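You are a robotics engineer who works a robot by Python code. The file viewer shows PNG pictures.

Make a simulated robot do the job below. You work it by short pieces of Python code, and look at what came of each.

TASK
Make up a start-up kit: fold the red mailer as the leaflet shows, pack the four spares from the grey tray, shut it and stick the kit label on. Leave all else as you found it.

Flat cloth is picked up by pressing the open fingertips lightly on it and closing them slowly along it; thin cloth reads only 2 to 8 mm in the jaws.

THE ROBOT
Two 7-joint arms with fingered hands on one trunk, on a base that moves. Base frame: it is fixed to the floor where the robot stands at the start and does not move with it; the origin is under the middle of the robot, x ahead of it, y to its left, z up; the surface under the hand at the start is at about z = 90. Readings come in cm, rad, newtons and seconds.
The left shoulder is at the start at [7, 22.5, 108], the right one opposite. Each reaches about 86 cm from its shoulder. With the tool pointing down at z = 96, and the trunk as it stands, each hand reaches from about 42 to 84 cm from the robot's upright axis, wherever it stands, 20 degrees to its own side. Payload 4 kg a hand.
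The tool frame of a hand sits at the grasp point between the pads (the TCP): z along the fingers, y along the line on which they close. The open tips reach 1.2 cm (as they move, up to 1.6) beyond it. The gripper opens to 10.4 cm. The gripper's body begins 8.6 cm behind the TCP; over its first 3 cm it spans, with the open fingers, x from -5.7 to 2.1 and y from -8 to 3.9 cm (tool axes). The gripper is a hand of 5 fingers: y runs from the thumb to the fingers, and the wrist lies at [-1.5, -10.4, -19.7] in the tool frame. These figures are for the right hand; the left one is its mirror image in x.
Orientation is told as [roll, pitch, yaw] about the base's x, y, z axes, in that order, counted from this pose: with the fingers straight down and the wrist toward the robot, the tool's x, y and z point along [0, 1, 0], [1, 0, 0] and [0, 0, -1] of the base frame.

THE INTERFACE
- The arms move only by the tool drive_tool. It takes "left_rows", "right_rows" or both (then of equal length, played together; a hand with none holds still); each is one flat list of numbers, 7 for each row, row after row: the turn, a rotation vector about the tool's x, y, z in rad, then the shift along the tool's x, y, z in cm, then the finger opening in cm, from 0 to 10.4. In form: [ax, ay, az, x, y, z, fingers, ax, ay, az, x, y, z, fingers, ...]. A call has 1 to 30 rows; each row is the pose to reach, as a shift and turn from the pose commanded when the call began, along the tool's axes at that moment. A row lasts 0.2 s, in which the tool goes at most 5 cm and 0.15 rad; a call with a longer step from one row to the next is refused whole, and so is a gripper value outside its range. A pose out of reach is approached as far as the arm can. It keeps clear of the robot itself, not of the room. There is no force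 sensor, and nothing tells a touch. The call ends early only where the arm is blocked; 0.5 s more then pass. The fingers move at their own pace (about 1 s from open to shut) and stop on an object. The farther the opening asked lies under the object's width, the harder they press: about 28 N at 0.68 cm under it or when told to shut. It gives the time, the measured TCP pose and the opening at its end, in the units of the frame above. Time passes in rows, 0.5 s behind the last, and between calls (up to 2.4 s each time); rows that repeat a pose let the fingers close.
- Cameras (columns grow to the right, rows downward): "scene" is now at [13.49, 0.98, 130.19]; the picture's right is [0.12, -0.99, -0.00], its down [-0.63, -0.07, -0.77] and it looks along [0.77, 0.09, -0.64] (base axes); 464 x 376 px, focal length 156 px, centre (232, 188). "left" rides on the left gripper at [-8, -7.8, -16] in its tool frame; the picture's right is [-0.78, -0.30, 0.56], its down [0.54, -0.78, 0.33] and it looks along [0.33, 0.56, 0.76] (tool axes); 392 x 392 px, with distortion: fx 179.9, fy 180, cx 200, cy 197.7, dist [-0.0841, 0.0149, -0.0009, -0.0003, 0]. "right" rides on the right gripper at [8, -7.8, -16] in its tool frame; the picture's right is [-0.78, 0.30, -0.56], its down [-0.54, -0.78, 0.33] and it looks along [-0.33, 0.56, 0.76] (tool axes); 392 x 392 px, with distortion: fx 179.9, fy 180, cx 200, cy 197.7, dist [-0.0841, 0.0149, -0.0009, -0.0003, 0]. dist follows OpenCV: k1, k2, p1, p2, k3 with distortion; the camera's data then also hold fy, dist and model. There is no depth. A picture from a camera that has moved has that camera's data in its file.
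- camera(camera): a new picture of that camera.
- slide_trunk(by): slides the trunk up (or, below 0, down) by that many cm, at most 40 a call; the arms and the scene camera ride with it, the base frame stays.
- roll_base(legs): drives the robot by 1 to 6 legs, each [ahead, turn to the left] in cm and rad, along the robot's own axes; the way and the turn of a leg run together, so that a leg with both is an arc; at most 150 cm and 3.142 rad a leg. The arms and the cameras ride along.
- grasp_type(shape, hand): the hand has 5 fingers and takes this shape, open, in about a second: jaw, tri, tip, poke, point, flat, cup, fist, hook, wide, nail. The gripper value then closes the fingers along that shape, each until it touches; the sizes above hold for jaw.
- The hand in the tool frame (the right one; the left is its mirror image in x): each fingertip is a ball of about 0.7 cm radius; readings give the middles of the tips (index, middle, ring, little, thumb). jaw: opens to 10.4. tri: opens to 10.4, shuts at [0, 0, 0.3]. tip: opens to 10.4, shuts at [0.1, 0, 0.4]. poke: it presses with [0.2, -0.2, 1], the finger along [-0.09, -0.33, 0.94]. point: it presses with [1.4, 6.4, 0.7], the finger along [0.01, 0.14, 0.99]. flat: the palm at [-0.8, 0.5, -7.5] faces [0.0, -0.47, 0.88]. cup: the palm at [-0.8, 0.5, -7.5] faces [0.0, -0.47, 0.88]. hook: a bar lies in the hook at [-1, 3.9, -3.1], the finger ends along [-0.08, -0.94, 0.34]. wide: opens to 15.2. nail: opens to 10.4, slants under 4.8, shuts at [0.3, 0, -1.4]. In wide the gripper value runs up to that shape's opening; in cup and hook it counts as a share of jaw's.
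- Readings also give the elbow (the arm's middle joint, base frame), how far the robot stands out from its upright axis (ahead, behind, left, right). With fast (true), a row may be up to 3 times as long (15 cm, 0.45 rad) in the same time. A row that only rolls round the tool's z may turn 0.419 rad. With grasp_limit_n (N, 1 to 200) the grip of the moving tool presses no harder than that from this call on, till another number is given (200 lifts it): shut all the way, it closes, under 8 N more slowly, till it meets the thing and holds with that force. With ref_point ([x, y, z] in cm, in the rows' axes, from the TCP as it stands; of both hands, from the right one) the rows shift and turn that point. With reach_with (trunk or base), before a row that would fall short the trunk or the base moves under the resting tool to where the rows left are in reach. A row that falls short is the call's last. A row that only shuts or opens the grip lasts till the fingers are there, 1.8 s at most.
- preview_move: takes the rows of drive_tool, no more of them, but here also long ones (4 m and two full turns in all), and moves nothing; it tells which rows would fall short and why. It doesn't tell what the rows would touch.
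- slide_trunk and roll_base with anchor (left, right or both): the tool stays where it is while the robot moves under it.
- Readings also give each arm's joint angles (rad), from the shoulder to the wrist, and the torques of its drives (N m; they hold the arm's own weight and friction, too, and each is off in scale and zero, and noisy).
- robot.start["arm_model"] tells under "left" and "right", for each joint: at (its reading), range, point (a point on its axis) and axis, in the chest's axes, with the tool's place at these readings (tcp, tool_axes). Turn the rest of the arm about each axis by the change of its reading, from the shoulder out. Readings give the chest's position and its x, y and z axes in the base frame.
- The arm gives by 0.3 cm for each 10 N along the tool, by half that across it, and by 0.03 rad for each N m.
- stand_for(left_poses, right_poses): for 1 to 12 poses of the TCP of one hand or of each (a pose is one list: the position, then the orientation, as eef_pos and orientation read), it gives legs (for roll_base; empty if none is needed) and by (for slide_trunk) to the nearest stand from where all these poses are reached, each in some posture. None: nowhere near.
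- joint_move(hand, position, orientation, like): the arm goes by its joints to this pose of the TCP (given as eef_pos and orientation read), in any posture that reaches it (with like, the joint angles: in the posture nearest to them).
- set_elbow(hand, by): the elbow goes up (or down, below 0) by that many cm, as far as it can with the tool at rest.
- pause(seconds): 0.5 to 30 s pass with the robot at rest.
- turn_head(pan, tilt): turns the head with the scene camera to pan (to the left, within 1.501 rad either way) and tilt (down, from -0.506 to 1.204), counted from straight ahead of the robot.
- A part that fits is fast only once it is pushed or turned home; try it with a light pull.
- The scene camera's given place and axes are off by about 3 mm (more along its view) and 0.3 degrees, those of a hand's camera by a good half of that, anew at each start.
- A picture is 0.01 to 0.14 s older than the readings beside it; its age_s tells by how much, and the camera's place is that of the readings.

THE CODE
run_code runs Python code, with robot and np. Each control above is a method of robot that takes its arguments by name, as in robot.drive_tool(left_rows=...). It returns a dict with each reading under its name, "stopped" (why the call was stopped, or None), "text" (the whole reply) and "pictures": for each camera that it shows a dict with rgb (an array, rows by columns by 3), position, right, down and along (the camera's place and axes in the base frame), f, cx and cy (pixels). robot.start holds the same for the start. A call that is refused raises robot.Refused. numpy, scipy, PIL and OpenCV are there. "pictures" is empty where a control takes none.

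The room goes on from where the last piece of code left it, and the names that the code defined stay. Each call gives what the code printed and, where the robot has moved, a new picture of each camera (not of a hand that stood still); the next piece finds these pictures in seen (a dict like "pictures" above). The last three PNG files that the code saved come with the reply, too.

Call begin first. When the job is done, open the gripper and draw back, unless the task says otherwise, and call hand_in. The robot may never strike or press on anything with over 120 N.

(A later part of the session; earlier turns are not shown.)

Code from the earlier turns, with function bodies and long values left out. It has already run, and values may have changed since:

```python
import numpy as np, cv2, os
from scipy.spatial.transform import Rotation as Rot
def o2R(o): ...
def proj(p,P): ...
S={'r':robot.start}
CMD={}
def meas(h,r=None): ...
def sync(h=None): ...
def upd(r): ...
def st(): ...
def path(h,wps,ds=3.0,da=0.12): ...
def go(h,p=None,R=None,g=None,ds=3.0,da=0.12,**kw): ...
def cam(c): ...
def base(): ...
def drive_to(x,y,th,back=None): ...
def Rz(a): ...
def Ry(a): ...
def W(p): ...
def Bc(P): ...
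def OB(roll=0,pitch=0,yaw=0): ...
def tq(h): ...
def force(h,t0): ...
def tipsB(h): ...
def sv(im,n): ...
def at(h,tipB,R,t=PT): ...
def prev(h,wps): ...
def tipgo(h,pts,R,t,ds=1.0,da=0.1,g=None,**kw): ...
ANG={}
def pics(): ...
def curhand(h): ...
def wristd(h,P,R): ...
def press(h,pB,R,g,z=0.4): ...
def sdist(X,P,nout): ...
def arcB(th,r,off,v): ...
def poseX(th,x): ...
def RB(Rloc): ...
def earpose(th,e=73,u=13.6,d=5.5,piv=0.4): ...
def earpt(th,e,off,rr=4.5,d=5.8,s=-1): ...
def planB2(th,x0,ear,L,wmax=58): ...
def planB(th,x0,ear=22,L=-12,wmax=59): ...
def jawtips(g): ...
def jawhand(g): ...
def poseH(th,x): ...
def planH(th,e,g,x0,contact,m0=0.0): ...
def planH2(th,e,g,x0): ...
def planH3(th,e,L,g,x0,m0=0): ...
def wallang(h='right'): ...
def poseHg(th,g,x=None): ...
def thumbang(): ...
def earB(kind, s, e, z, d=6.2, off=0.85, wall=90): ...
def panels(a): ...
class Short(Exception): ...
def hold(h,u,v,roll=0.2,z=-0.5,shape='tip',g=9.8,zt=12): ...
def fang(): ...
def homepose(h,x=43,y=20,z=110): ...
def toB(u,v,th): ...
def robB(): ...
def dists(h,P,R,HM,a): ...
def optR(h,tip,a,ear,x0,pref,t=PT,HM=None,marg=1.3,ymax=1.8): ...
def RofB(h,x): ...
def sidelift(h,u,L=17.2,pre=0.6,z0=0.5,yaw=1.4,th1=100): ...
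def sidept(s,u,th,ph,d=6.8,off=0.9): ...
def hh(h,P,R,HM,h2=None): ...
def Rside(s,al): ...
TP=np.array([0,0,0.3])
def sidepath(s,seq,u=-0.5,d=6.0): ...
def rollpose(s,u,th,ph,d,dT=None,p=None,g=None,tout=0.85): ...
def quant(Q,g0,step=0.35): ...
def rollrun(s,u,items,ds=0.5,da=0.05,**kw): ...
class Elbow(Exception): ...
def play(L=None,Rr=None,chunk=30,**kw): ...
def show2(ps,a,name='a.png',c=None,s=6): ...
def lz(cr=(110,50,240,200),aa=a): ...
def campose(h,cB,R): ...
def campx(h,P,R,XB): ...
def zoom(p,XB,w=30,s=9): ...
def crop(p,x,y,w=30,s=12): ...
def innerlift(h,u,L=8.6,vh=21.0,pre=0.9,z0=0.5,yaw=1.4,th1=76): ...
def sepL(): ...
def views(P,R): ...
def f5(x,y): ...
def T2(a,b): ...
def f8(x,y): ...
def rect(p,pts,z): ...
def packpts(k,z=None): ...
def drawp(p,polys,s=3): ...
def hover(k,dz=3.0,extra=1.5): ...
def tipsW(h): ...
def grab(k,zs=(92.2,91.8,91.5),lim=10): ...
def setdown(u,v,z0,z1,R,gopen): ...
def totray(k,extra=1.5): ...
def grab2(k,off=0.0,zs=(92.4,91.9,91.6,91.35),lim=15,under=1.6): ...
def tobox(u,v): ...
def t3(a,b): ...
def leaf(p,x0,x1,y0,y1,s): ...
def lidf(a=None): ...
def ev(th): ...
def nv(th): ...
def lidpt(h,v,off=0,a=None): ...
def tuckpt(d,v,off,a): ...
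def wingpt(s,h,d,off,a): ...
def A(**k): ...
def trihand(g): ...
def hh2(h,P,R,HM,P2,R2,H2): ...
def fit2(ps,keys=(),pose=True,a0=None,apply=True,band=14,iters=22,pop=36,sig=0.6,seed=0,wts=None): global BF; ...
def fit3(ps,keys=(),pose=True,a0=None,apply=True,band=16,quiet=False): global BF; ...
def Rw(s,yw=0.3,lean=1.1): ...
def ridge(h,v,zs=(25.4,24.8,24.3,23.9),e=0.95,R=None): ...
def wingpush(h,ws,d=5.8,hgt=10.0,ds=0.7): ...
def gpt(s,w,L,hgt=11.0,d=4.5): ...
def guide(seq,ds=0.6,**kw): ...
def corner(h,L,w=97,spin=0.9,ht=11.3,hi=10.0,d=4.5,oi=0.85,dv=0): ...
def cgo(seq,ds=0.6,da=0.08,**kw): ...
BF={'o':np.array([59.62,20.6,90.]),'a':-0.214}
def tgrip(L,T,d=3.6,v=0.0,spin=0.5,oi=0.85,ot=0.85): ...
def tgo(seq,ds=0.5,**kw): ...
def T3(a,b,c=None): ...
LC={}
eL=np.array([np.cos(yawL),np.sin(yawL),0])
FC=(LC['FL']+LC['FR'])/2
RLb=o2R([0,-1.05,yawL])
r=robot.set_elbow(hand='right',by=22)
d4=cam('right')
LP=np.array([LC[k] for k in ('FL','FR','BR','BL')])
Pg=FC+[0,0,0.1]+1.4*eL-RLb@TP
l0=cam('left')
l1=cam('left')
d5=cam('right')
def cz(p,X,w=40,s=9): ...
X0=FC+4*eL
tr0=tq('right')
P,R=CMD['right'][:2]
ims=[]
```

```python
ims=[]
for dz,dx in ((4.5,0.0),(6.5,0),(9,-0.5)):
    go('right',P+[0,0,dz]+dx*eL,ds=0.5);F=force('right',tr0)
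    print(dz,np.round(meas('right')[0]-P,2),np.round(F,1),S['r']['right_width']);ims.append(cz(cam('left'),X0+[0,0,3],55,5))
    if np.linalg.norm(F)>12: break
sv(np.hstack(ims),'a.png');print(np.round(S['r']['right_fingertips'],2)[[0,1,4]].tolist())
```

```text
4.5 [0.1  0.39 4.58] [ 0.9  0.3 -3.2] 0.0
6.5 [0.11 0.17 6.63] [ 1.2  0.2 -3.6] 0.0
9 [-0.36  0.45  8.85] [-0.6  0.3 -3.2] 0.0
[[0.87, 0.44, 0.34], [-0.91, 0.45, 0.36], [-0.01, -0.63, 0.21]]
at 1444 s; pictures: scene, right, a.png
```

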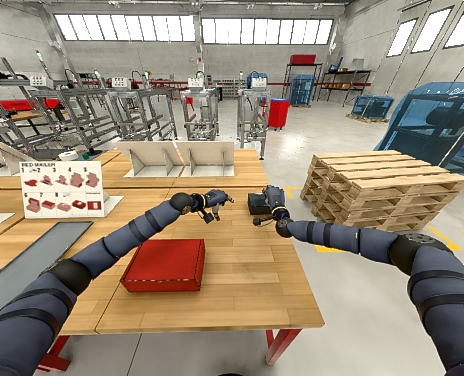

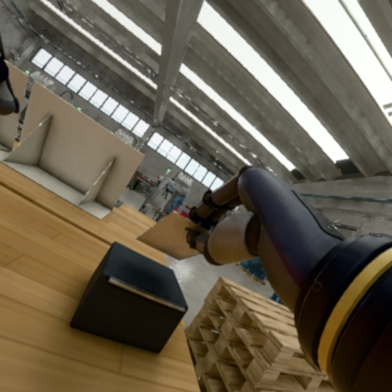

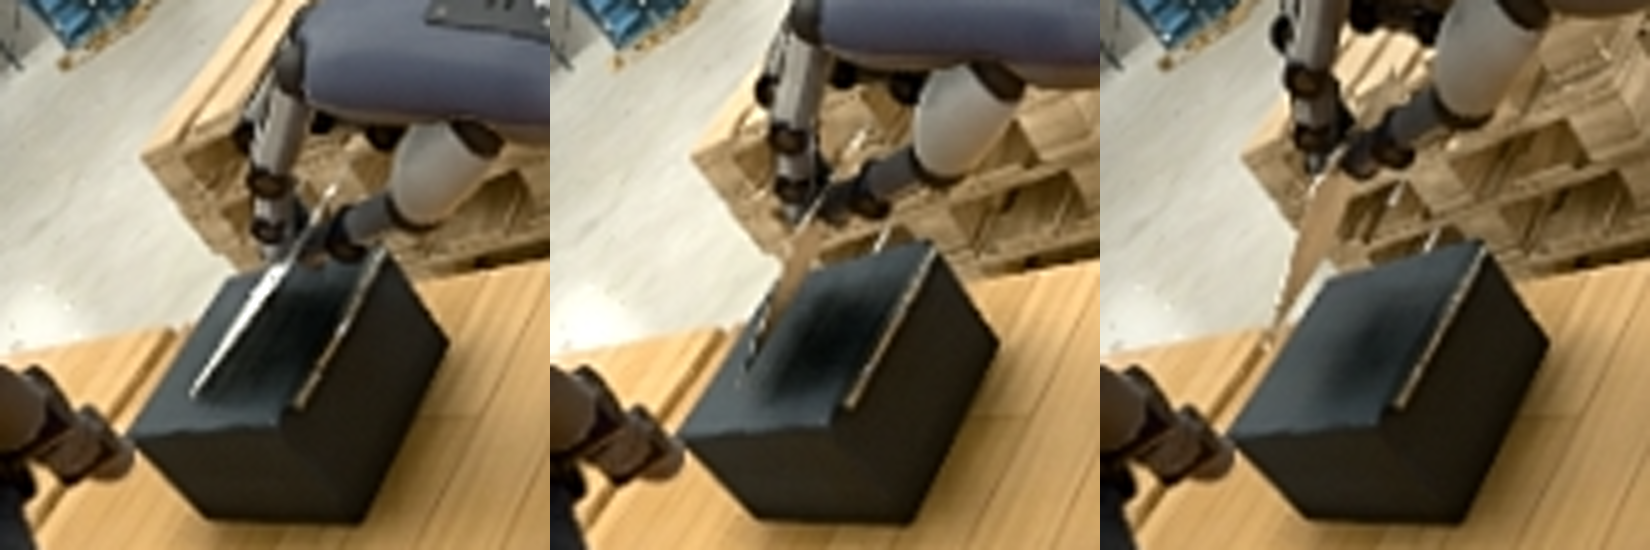

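```python
go('left',np.array([64,14,118.]),o2R([0,-0.3,-1.2]),chunk=6)
go('right',np.array([74,-22,111.]),ds=1.5,chunk=4)
go('right',np.array([58,-4,110.]),o2R([0,-1.05,BF['a']]),ds=2,chunk=3)
go('left',np.array([62,9,117.]),o2R([0,-0.1,-1.35]),chunk=6)
ps=pics();print(S['r']['right_width'])
Pn=meas('right')[0];X0=Pn+4*eL-[0,0,2]
sv(np.hstack([cz(ps[1],X0,60,7),cz(ps[2],X0,60,7)]),'a.png');sv(cz(ps[0],X0,30,14),'b.png');st()
```

```text
0.12
left [62.02, 8.9, 116.93] [0.003, -0.101, -1.353] w 9.23 tip q [1.286, 0.833, -0.96, 1.841, 1.614, -1.265, -0.178] el [48.02, 46.39, 122.74]
right [57.98, -3.97, 109.97] [0.007, -1.041, -0.215] w 0.12 tri q [1.145, 0.382, -1.799, 2.14, -0.641, -1.813, 1.642] el [34.62, -31.45, 114.86]
t 1454.1 base [7.61, 8.98, -0.236] chest [8.17, 8.92, 128.29]
at 1454 s; pictures: scene, right, left, a.png, b.png
```

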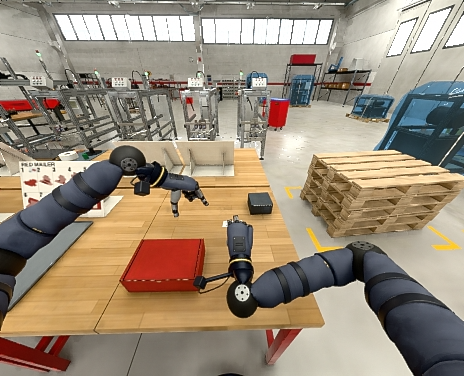

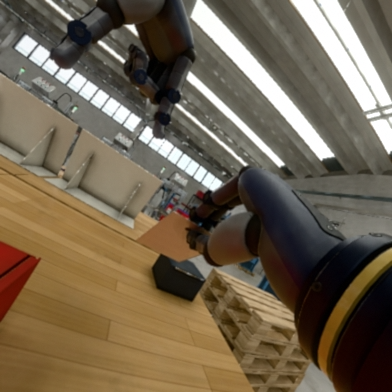

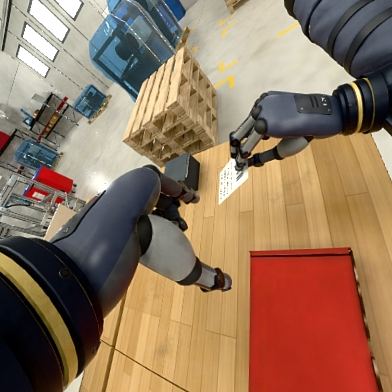

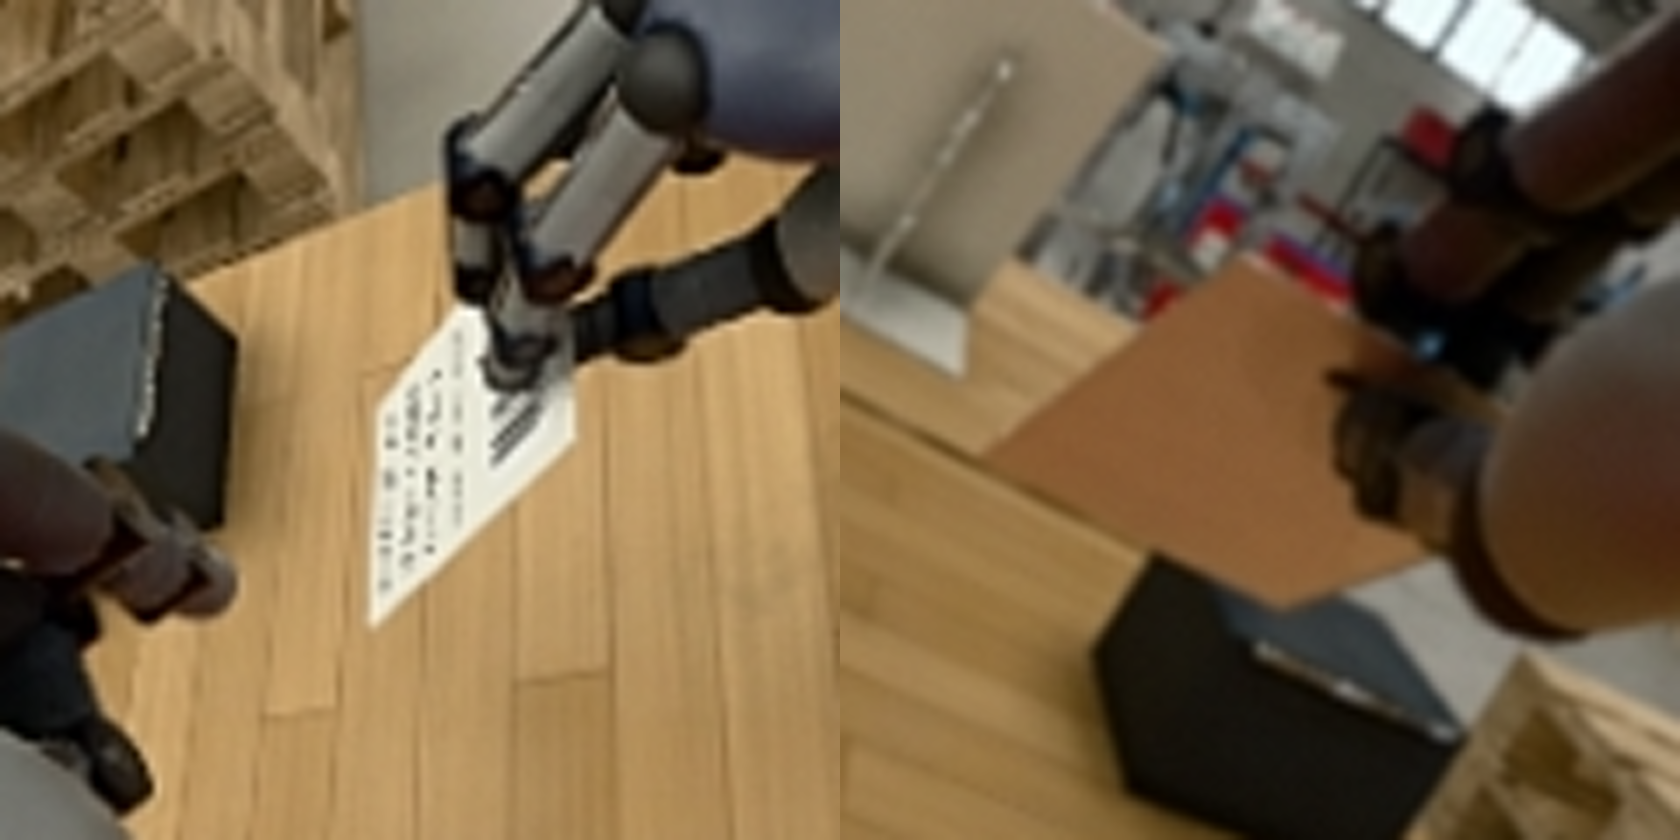

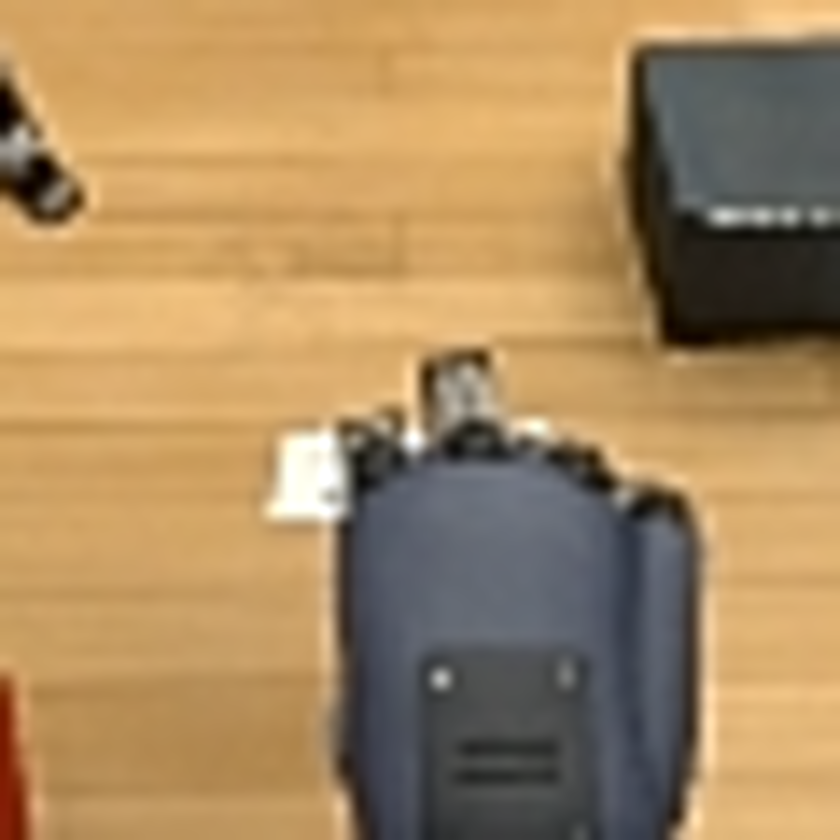

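```python
from scipy.optimize import least_squares
def uncz(p,X,w,s,q):
    uv=proj(p,[X])[0].astype(int);return np.array([uv[0]-w+(q[0]+.5)/s-.5,uv[1]-w+(q[1]+.5)/s-.5])
LR={'FL':[-5.7,3.82,0],'FR':[-5.7,-3.82,0],'BR':[5.7,-3.82,0],'BL':[5.7,3.82,0]}
obs=[(ps[1],'FL',uncz(ps[1],X0,60,7,(577,440))),(ps[1],'BL',uncz(ps[1],X0,60,7,(371,630))),(ps[1],'BR',uncz(ps[1],X0,60,7,(377,410))),
     (ps[2],'FL',uncz(ps[2],X0,60,7,(403,256))),(ps[2],'BL',uncz(ps[2],X0,60,7,(138,456))),(ps[2],'BR',uncz(ps[2],X0,60,7,(443,610)))]
def fitlab(obs,c0,R0_):
    def f(x):
        R=Rot.from_rotvec(x[3:]).as_matrix()@R0_
        return np.concatenate([proj(p,[c0+x[:3]+R@LR[k]])[0]-uv for p,k,uv in obs])
    r=least_squares(f,np.zeros(6));print('res px',np.round(r.fun,1));return c0+r.x[:3],Rot.from_rotvec(r.x[3:]).as_matrix()@R0_
cL,RLa=fitlab(obs,X0,Rz(BF['a'])@Ry(0.5))
Pn,Rn=meas('right');cT=Rn.T@(cL-Pn);RT=Rn.T@RLa
print('centre in tool',np.round(cT,2),'\naxes in tool\n',np.round(RT,3),'\nworld euler',np.round(Rot.from_matrix(RLa).as_euler('xyz'),3))
print('pinch in label',np.round(RT.T@(np.array([0,-0.1,0.3])-cT),2))
```

```text
res px [ 0.  -0.2 -0.5  0.   0.3 -0.1  0.   0.  -0.5  0.1  0.3 -0.1]
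centre in tool [-0.11 -0.54  4.38] 
axes in tool
 [[-0.001  1.     0.016]
 [-0.102 -0.016  0.995]
 [ 0.995 -0.001  0.102]] 
world euler [-0.013  0.632 -0.208]
pinch in label [-4.1   0.11  0.03]
at 1454 s; pictures: none, as the robot has not moved
```

```python
ANG.update(L=92.5,T=88)
go('left',W([9,4,19]),OB(0,-0.05,-1.35),chunk=6)
ps=pics();fit3(ps[:2],keys=())
def boxtop(p,z=98.6,s=30):
    us=np.arange(11,-11,-1/s);vs=np.arange(15,-15,-1/s);U,V=np.meshgrid(us,vs,indexing='ij')
    uv=proj(p,W(np.stack([U.ravel(),V.ravel(),np.full(U.size,z-90)],1))).astype(np.float32)
    im=cv2.remap(p['rgb'],uv[:,0].reshape(U.shape),uv[:,1].reshape(U.shape),cv2.INTER_CUBIC)
    q=lambda u,v:(int((15-v)*s),int((11-u)*s))
    cv2.rectangle(im,q(8.35,12.45),q(-8.2,-12.45),(0,255,255),1);cv2.rectangle(im,q(5.75,-1.96+3.82),q(-5.65,-1.96-3.82),(255,255,0),1)
    return im
sv(boxtop(ps[1]),'a.png')
Rpl=OB(0,-1.03,0)
prev('right',[(W([-2.3,-1.96,18]),Rpl),(W([-2.3,-1.96,14.5]),Rpl),(W([-4.2,-1.96,10.3]),Rpl),(W([-9,-1.96,10.6]),Rpl)]);st()
```

```text
fit3 [58.78 21.06 90.  ] -0.2065 {} cost 271
right hand would fall short: row 1, 2, 3, 4 (row 1: the arm would meet the robot's body; short by 2.5 cm and 0.0 rad; no clear posture reaches the last pose from here; it does with the base -10.0 cm ahead and 0.0 to the left and the trunk moved by -15.0; it does with the tool turned by [0.14, 0.157, 0.157] rad about the base axes; with reach_with the robot looks for a place from which the rows are in reach)
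right fingertips at the last pose, as now bent (base frame): [[50.2, 21.9, 101.0], [49.8, 20.1, 101.0], [43.3, 19.8, 103.9], [42.6, 18.7, 104.0], [49.4, 21.1, 100.2]]
left [68.68, 23.09, 109.22] [-0.002, -0.048, -1.564] w 9.23 tip q [1.134, 0.967, -0.911, 1.466, 1.847, -1.403, -0.92] el [44.36, 50.42, 120.85]
right [57.97, -3.95, 109.98] [0.007, -1.041, -0.215] w 0.12 tri q [1.143, 0.382, -1.801, 2.138, -0.644, -1.812, 1.646] el [34.86, -31.44, 114.84]
t 1455.9 base [7.61, 8.98, -0.236] chest [8.26, 8.88, 128.37]
at 1456 s; pictures: scene, left, a.png
```

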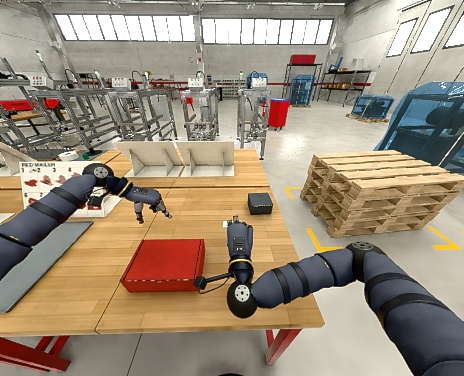

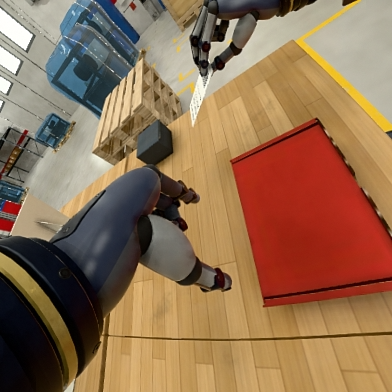

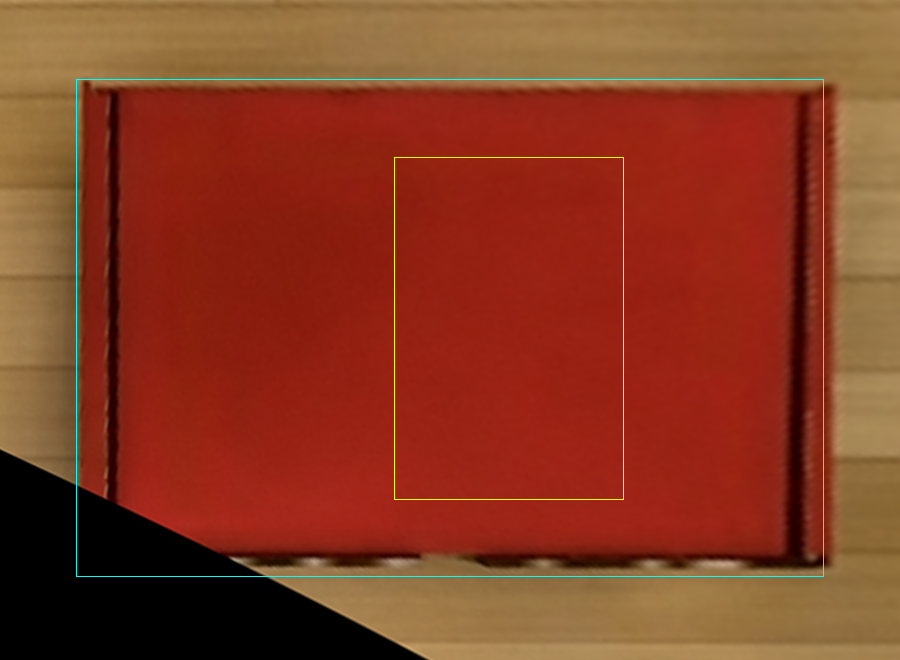

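```python
BF={'o':W([0,-0.3,0]),'a':-0.211}
pl,Rl=homepose('left',x=44,y=26,z=116)
go('left',pl,Rl,chunk=6)
upd(robot.slide_trunk(by=4));sync();CMD['right'][2]=0.0
upd(robot.roll_base(legs=[[-13,0]]));sync()
q=W([-61,6,0]);drive_to(q[0],q[1],BF['a'],back=False);print(robB())
upd(robot.roll_base(legs=[[float(-54-Bc([*base()[:2],0])[0]),0]]));sync();print(robB())
upd(robot.slide_trunk(by=-4));sync()
Rpl=OB(0,-1.03,0)
prev('right',[(W([-2.3,-1.96,18]),Rpl),(W([-2.3,-1.96,14.5]),Rpl),(W([-4.2,-1.96,10.3]),Rpl),(W([-9,-1.96,10.6]),Rpl)]);st();print(CMD['right'][2])
```

```text
[-6.078e+01  6.160e+00 -4.000e-02]
[-5.459e+01  5.700e+00 -4.000e-02]
every row is in reach
right fingertips at the last pose, as now bent (base frame): [[50.2, 21.4, 100.7], [49.8, 19.7, 100.7], [43.2, 19.5, 103.5], [42.6, 18.4, 103.6], [49.4, 20.7, 99.8]]
left [54.68, 52.3, 116.12] [-0.004, -0.152, -1.053] w 9.23 tip q [1.066, 1.492, -0.829, 2.225, 1.751, -0.99, -0.084] el [30.71, 88.52, 127.34]
right [56.05, 24.44, 110.06] [0.008, -1.041, -0.229] w 0.05 tri q [1.138, 0.384, -1.792, 2.142, -0.646, -1.81, 1.635] el [32.61, -2.73, 114.78]
t 1474.0 base [6.5, 37.78, -0.244] chest [6.51, 37.85, 128.19]
0.0
at 1474 s; pictures: scene, right, left
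```

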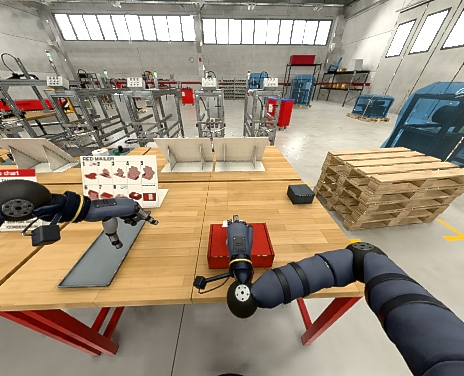

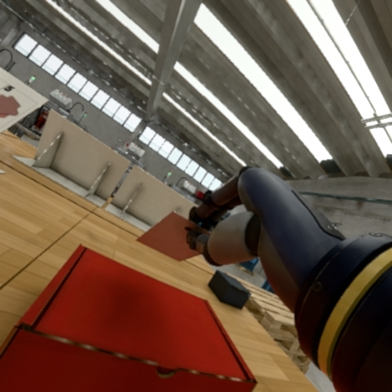

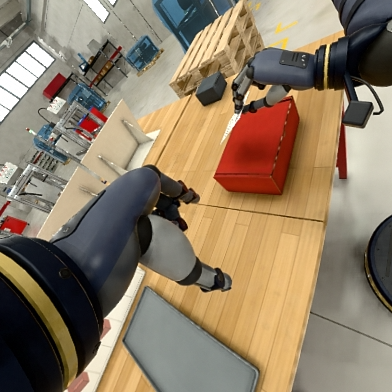

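```python
FE=cT+RT@np.array([5.7,0,0]);Rpl=OB(0,-1.03,0)
a_=Rot.from_matrix(Rz(-BF['a'])@Rpl@RT).as_euler('xyz');print('label euler in B',np.round(a_,3))
Rpl=RB(Rz(-a_[2]))@Rpl
go('right',W([5.75,-1.96,10.3])-Rpl@FE,Rpl,ds=1.5,chunk=3)
RLp=RofB('left',[0.0,0,1.57])
play(path('left',[(W([8,16,22]),RLp,3.0),(W([10,3,17]),RLp,3.0)],ds=2.5,da=0.1),None,chunk=8)
ps=pics();print(np.round(S['r']['left_fingertips'],2)[[0,4]].tolist())
Pn,Rn=meas('right');LW=np.array([Pn+Rn@(cT+RT@np.array(LR[k])) for k in ('FL','FR','BR','BL')]);print(np.round(Bc(LW),2))
tgt=W([[-5.65,1.86,8.4],[-5.65,-5.78,8.4],[5.75,-5.78,8.65],[5.75,1.86,8.65]]);lidP=W([[-7.3,11.2,8.3],[-7.3,-11.2,8.3],[8.1,-11.2,8.65],[8.1,11.2,8.65]])
sv(np.hstack([drawp(p,[LW,tgt,lidP],2.5 if False else 2) for p in ps[1:]]),'a.png');sv(boxtop(ps[1]),'b.png');st()
```

```text
label euler in B [-0.017  0.643 -0.001]
[[0.01, 2.15, 0.43], [-0.04, -2.2, 0.25]]
[[-3.32  1.83 16.97]
 [-3.22 -5.81 17.05]
 [ 5.92 -5.76 10.25]
 [ 5.82  1.88 10.16]]
left [69.23, 21.75, 106.69] [0.003, 0.004, -1.781] w 2.72 tip q [1.349, 0.15, -1.079, 0.831, 1.613, -1.363, -0.956] el [50.91, 53.14, 122.05]
right [56.19, 19.39, 106.32] [0.005, -1.033, -0.211] w 0.05 tri q [1.11, 0.553, -1.855, 2.133, -0.714, -1.681, 1.765] el [28.94, -7.22, 114.94]
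t 1480.7 base [6.5, 37.78, -0.244] chest [6.46, 37.82, 128.34]
at 1481 s; pictures: scene, right, left, a.png, b.png
```

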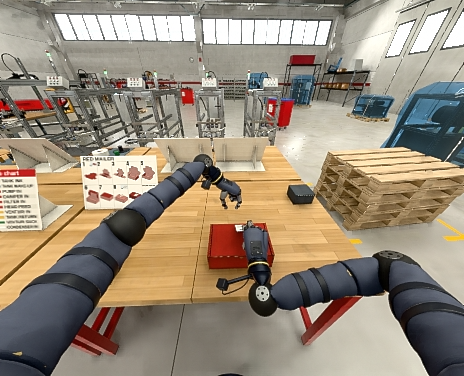

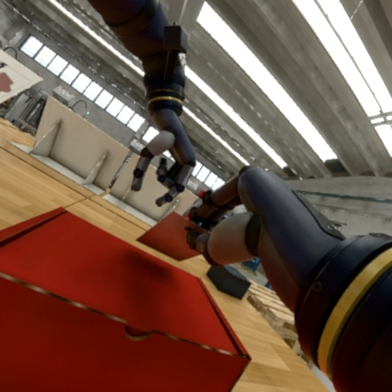

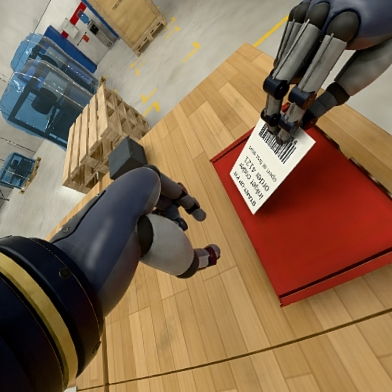

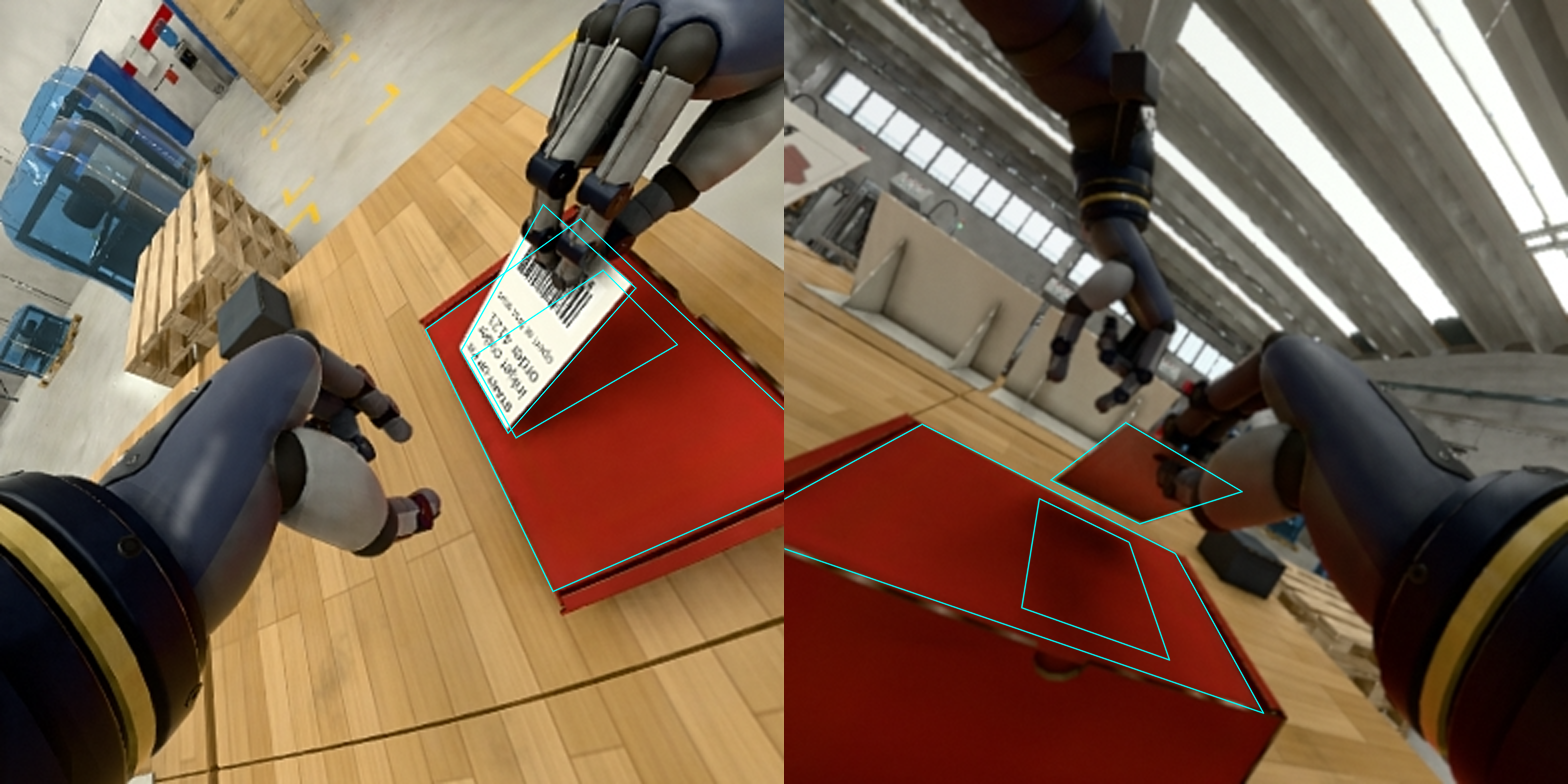

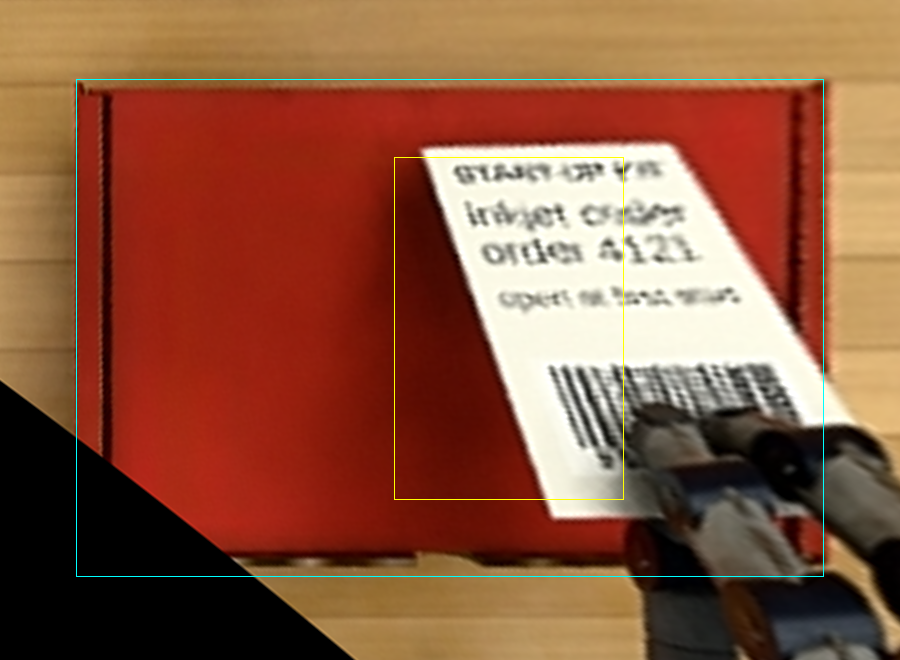

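```python
pc=np.array([0,-0.1,0.3])
def larc(ths,ds=0.5):
    play(None,path('right',[(W([5.7-9.8*np.cos(np.radians(t)),-1.96+0.11,8.62+9.8*np.sin(np.radians(t))])-Rpl@pc,Rpl) for t in ths],ds,0.05),chunk=8)
    print(np.round(tipsB('right')[[0,1,4]],2).tolist(),S['r']['right_width'],S['r']['right_elbow'][2],np.round(force('right',tr0),1))
tr0=tq('right')
larc([36.8,30,24]);la=cam('left')
larc([18,13]);ps=pics()
sv(np.hstack([boxtop(la),boxtop(ps[1])]),'b.png');sv(drawp(ps[2],[tgt],3)[400:1100,200:1000],'a.png')
```

```text
[[-2.97, -0.89, 13.07], [-2.93, -2.71, 13.06], [-3.68, -1.78, 12.12]] 0.04 112.96 [ 3.   0.  -0.4]
[[-3.61, -1.07, 11.06], [-3.54, -2.85, 11.21], [-4.29, -1.92, 10.27]] 0.01 111.92 [ 0.9 -1.4  1.2]
at 1485 s; pictures: scene, right, b.png, a.png
```

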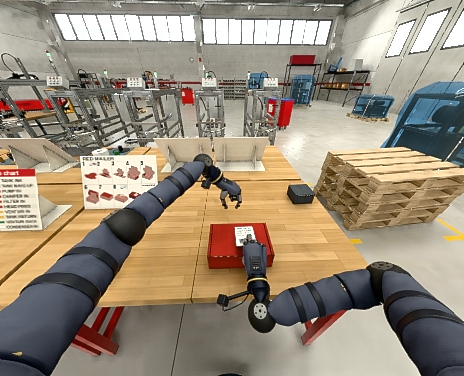

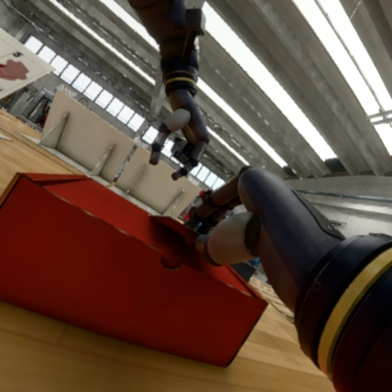

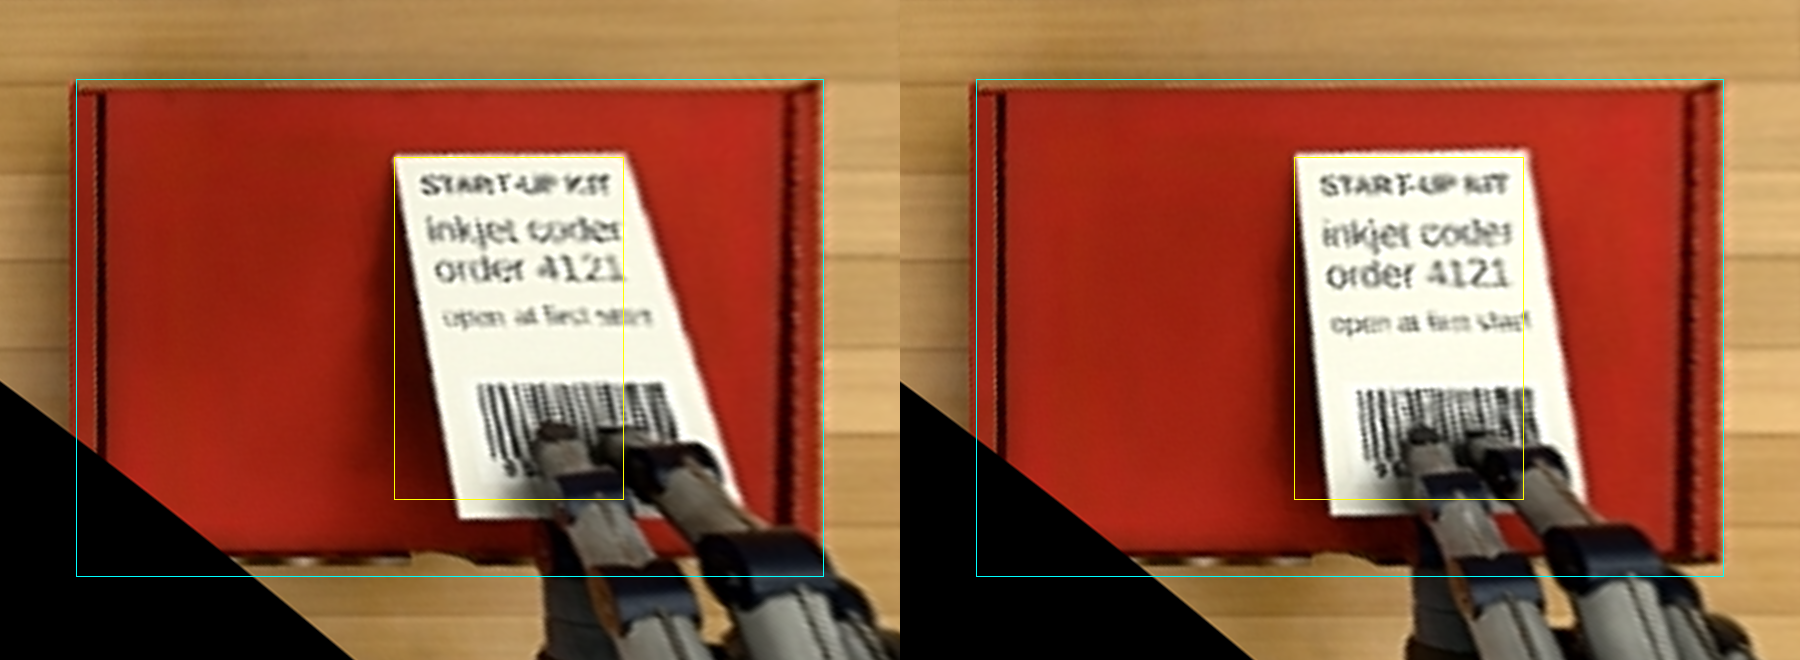

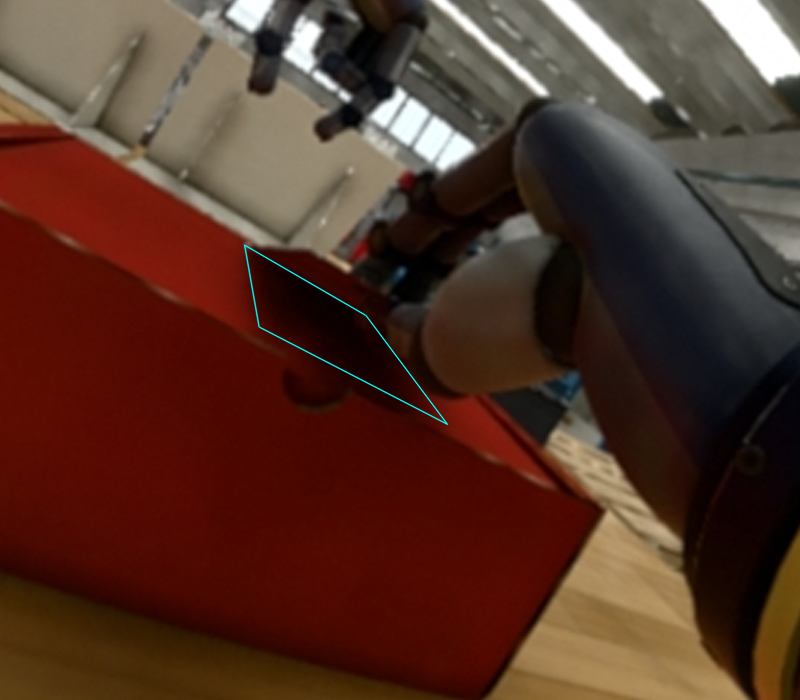

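```python
larc([10.5])
TL=np.array([0,0,0.34])
print(hh('left',at('left',[4.6,-2.05,9.7],RLp,TL),RLp,curhand('left')))
tipgo('left',[[5.0,-2.05,14],[4.7,-2.05,11]],RLp,TL,ds=1.5,chunk=4);tl0=tq('left')
for z in (10.2,9.8,9.5,9.25,9.0):
    tipgo('left',[[4.7,-2.05,z]],RLp,TL,ds=0.4);F=force('left',tl0);print(z,np.round(tipsB('left')[[0,4]],2).tolist(),np.round(F,1))
    if F[2]>5: break
ps=pics();sv(boxtop(ps[1]),'b.png');sv(drawp(ps[2],[tgt],3)[400:1100,200:1000],'a.png')
```

```text
[[-3.62, -1.1, 10.69], [-3.55, -2.88, 10.84], [-4.3, -1.96, 9.9]] 0.0 111.54 [ 1.2 -1.2  1.6]
other idxP/midM:6.7
10.2 [[4.74, -4.16, 10.13], [4.69, 0.19, 10.33]] [ 0.5 -1.2 -1.3]
9.8 [[4.79, -4.21, 9.71], [4.74, 0.14, 9.91]] [ 0.2 -0.3 -0.1]
9.5 [[4.84, -4.29, 9.71], [4.78, 0.06, 9.89]] [ 1.  -1.6  4.3]
9.25 [[4.83, -4.38, 9.75], [4.82, 0.05, 9.86]] [ 0.8 -0.7  8.7]
at 1492 s; pictures: scene, right, left, b.png, a.png
```

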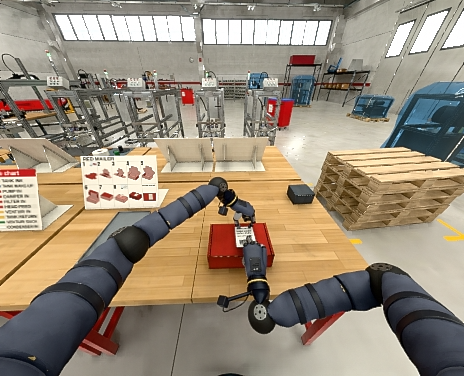

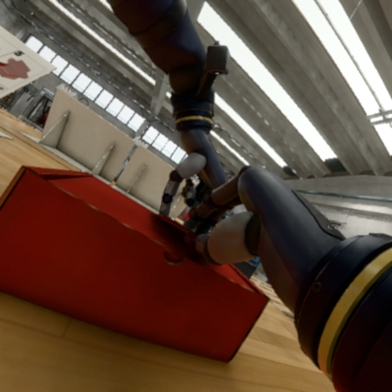

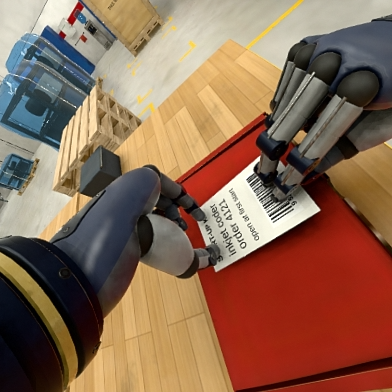

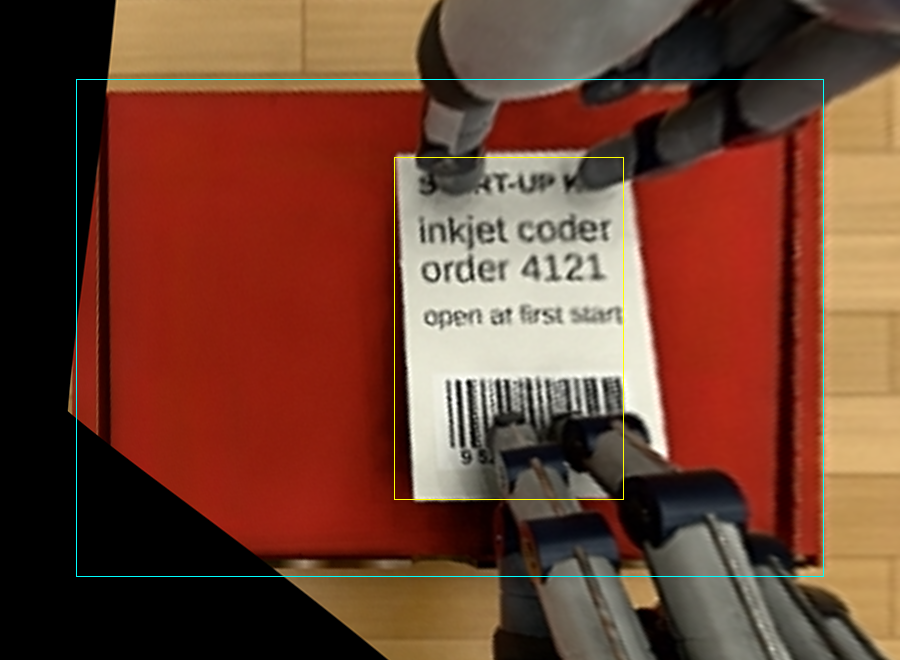

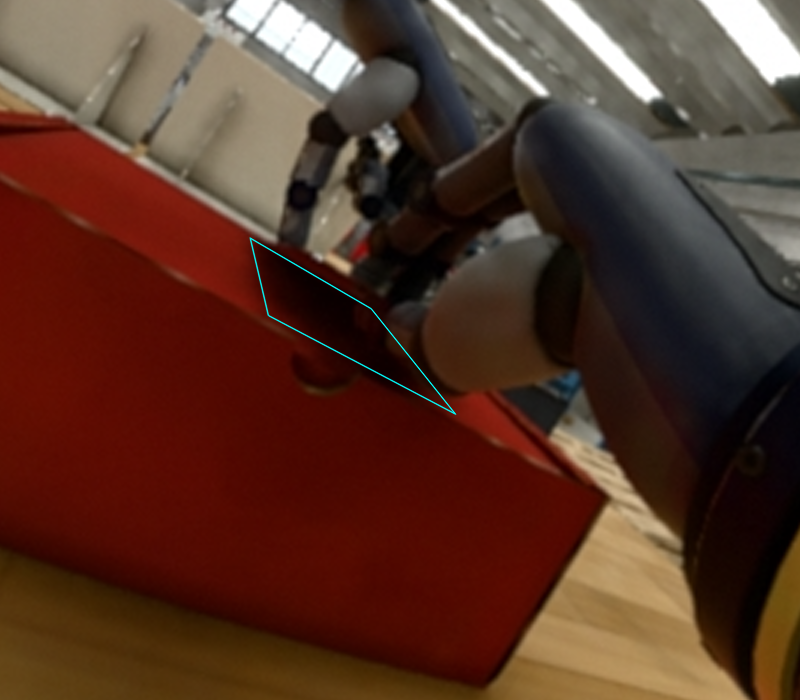

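```python
P,R=CMD['right'][:2];U_=Rz(BF['a'])@np.array([1.,0,0])
play(None,[[P+[0,0,0.3],R,1.4]]*4,grasp_limit_n=200)
print(S['r']['right_width'],np.round(tipsB('right')[[0,1,4]],2).tolist());lb=cam('left')
go('right',P+[0,0,0.35]-3.6*U_,ds=0.4,chunk=5)
print(np.round(tipsB('right')[[0,1,4]],2).tolist(),np.round(force('left',tl0),1))
go('right',P+[0,0,3]-6*U_,ds=1.0,chunk=3)
ps=pics();sv(np.hstack([boxtop(lb),boxtop(ps[1])]),'b.png')
```

```text
1.72 [[-3.06, -1.01, 11.8], [-3.16, -2.7, 11.8], [-4.84, -1.93, 9.04]]
[[-6.62, -0.96, 11.69], [-6.72, -2.65, 11.69], [-8.33, -1.92, 9.34]] [0.5 0.4 5.7]
at 1499 s; pictures: scene, right, b.png
```

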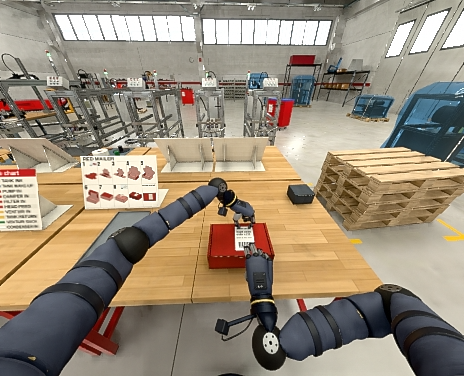

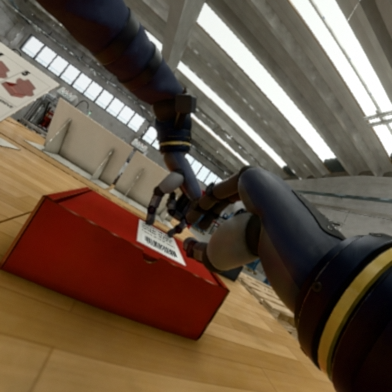

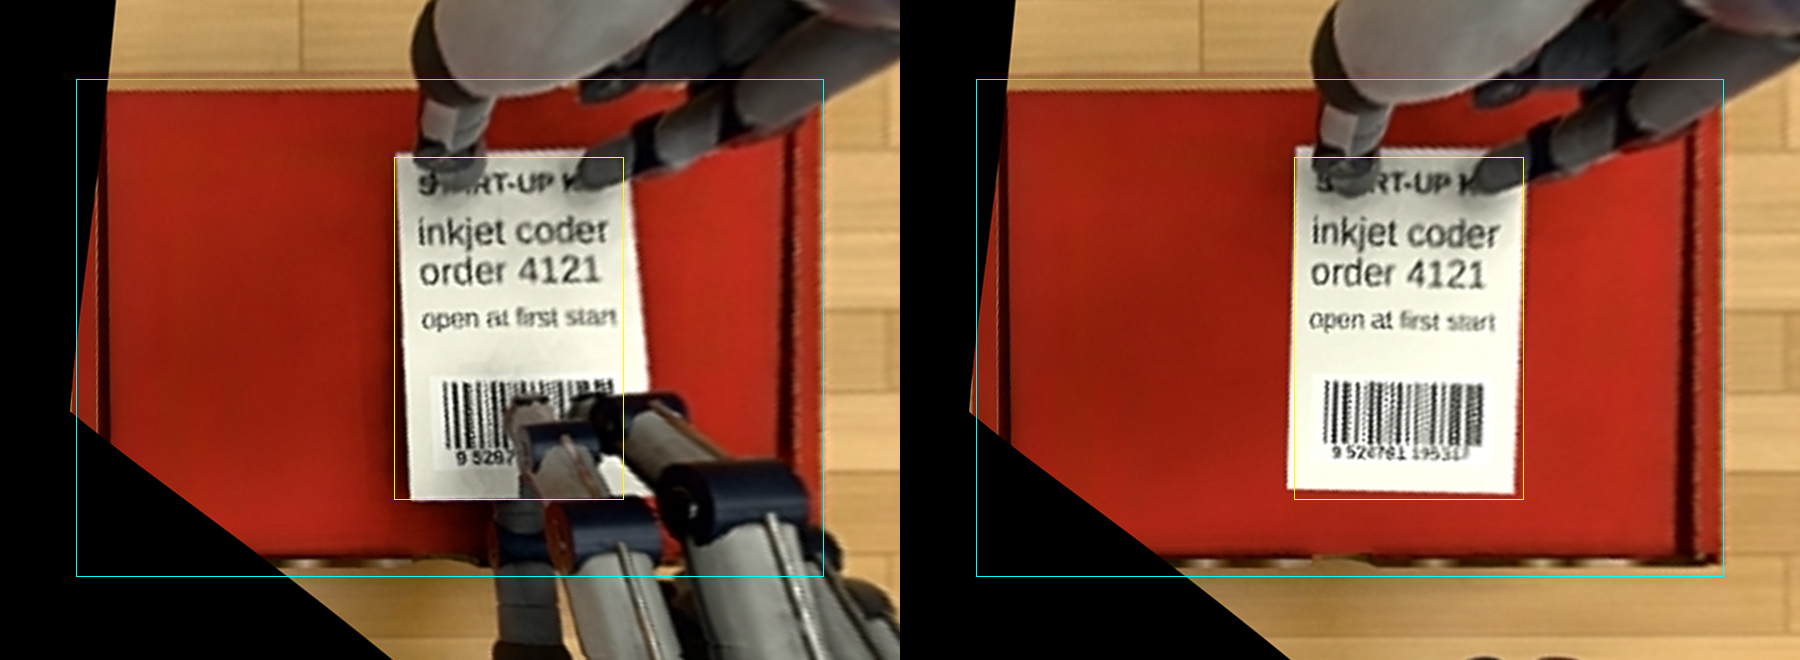

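```python
play(None,path('right',[(W([-8,-10,20]),None),(W([-4,-22,22]),OB(0,-0.4,0.6),6.0)],ds=2.5,da=0.1),chunk=4)
def press(u,v,Fmax=16,hold_=1.0,first=False):
    if not first: tipgo('left',[[u,v,10.6]],RLp,TL,ds=1.2)
    t0=tl0 if first else tq('left');z=9.2
    while z>7.6:
        tipgo('left',[[u,v,z]],RLp,TL,ds=0.5);F=force('left',t0)
        if F[2]>Fmax-3: break
        z-=0.3
    upd(robot.pause(seconds=hold_));print((u,v),'z',round(z,2),np.round(tipsB('left')[[0,4]],2).tolist(),np.round(force('left',t0),1))
    tipgo('left',[[u,v,10.6]],RLp,TL,ds=0.8)
press(4.7,-2.0,first=True)
go('left',g=4.3)
for u in (4.9,2.4,0,-2.3,-4.6): press(u,-1.9)
go('left',g=0.8);press(0.1,-1.9,Fmax=20)
tipgo('left',[[7,0,15]],RLp,TL,ds=2)
ps=pics();sv(boxtop(ps[1]),'b.png')
```

```text
left err [ 0.09 -0.3   0.52] 0.012
left err [ 0.06 -0.33  0.84] 0.007
(4.7, -2.0) z 8.6 [[4.76, -4.39, 9.36], [4.77, 0.06, 9.52]] [ 2.2 -1.8 14.9]
left err [ 0.15 -0.16  0.79] 0.007
(4.9, -1.9) z 8.6 [[4.95, -4.76, 9.38], [5.06, 1.01, 9.41]] [ 1.7  2.9 14.4]
left err [ 0.02 -0.35  0.79] 0.005
(2.4, -1.9) z 8.6 [[2.49, -4.96, 9.3], [2.42, 0.73, 9.35]] [ 1.1  0.8 12. ]
left err [ 0.14 -0.23  0.56] 0.008
left err [ 0.09 -0.1   0.97] 0.004
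(0, -1.9) z 8.3 [[0.13, -4.75, 9.15], [0.09, 1.1, 9.23]] [ 2.   0.8 18. ]
left err [ 0.27 -0.01  0.69] 0.008
left err [ 0.13 -0.12  0.88] 0.004
(-2.3, -1.9) z 8.3 [[-2.11, -4.84, 9.18], [-2.2, 0.99, 9.23]] [ 0.9  0.4 15.4]
left err [ 0.02 -0.16  0.78] 0.006
left err [ 0.02 -0.18  1.04] 0.007
(-4.6, -1.9) z 8.0 [[-4.53, -4.81, 8.95], [-4.5, 0.89, 9.01]] [ 3.   2.5 17.2]
left err [ 0.05 -0.13  0.74] 0.004
left err [-0.03 -0.16  0.92] 0.002
left err [-0.01 -0.2   1.25] 0.007
(0.1, -1.9) z 8.0 [[0.11, -3.32, 9.13], [0.18, -1.11, 9.18]] [-0.3  1.  21.8]
at 1548 s; pictures: scene, right, left, b.png
```

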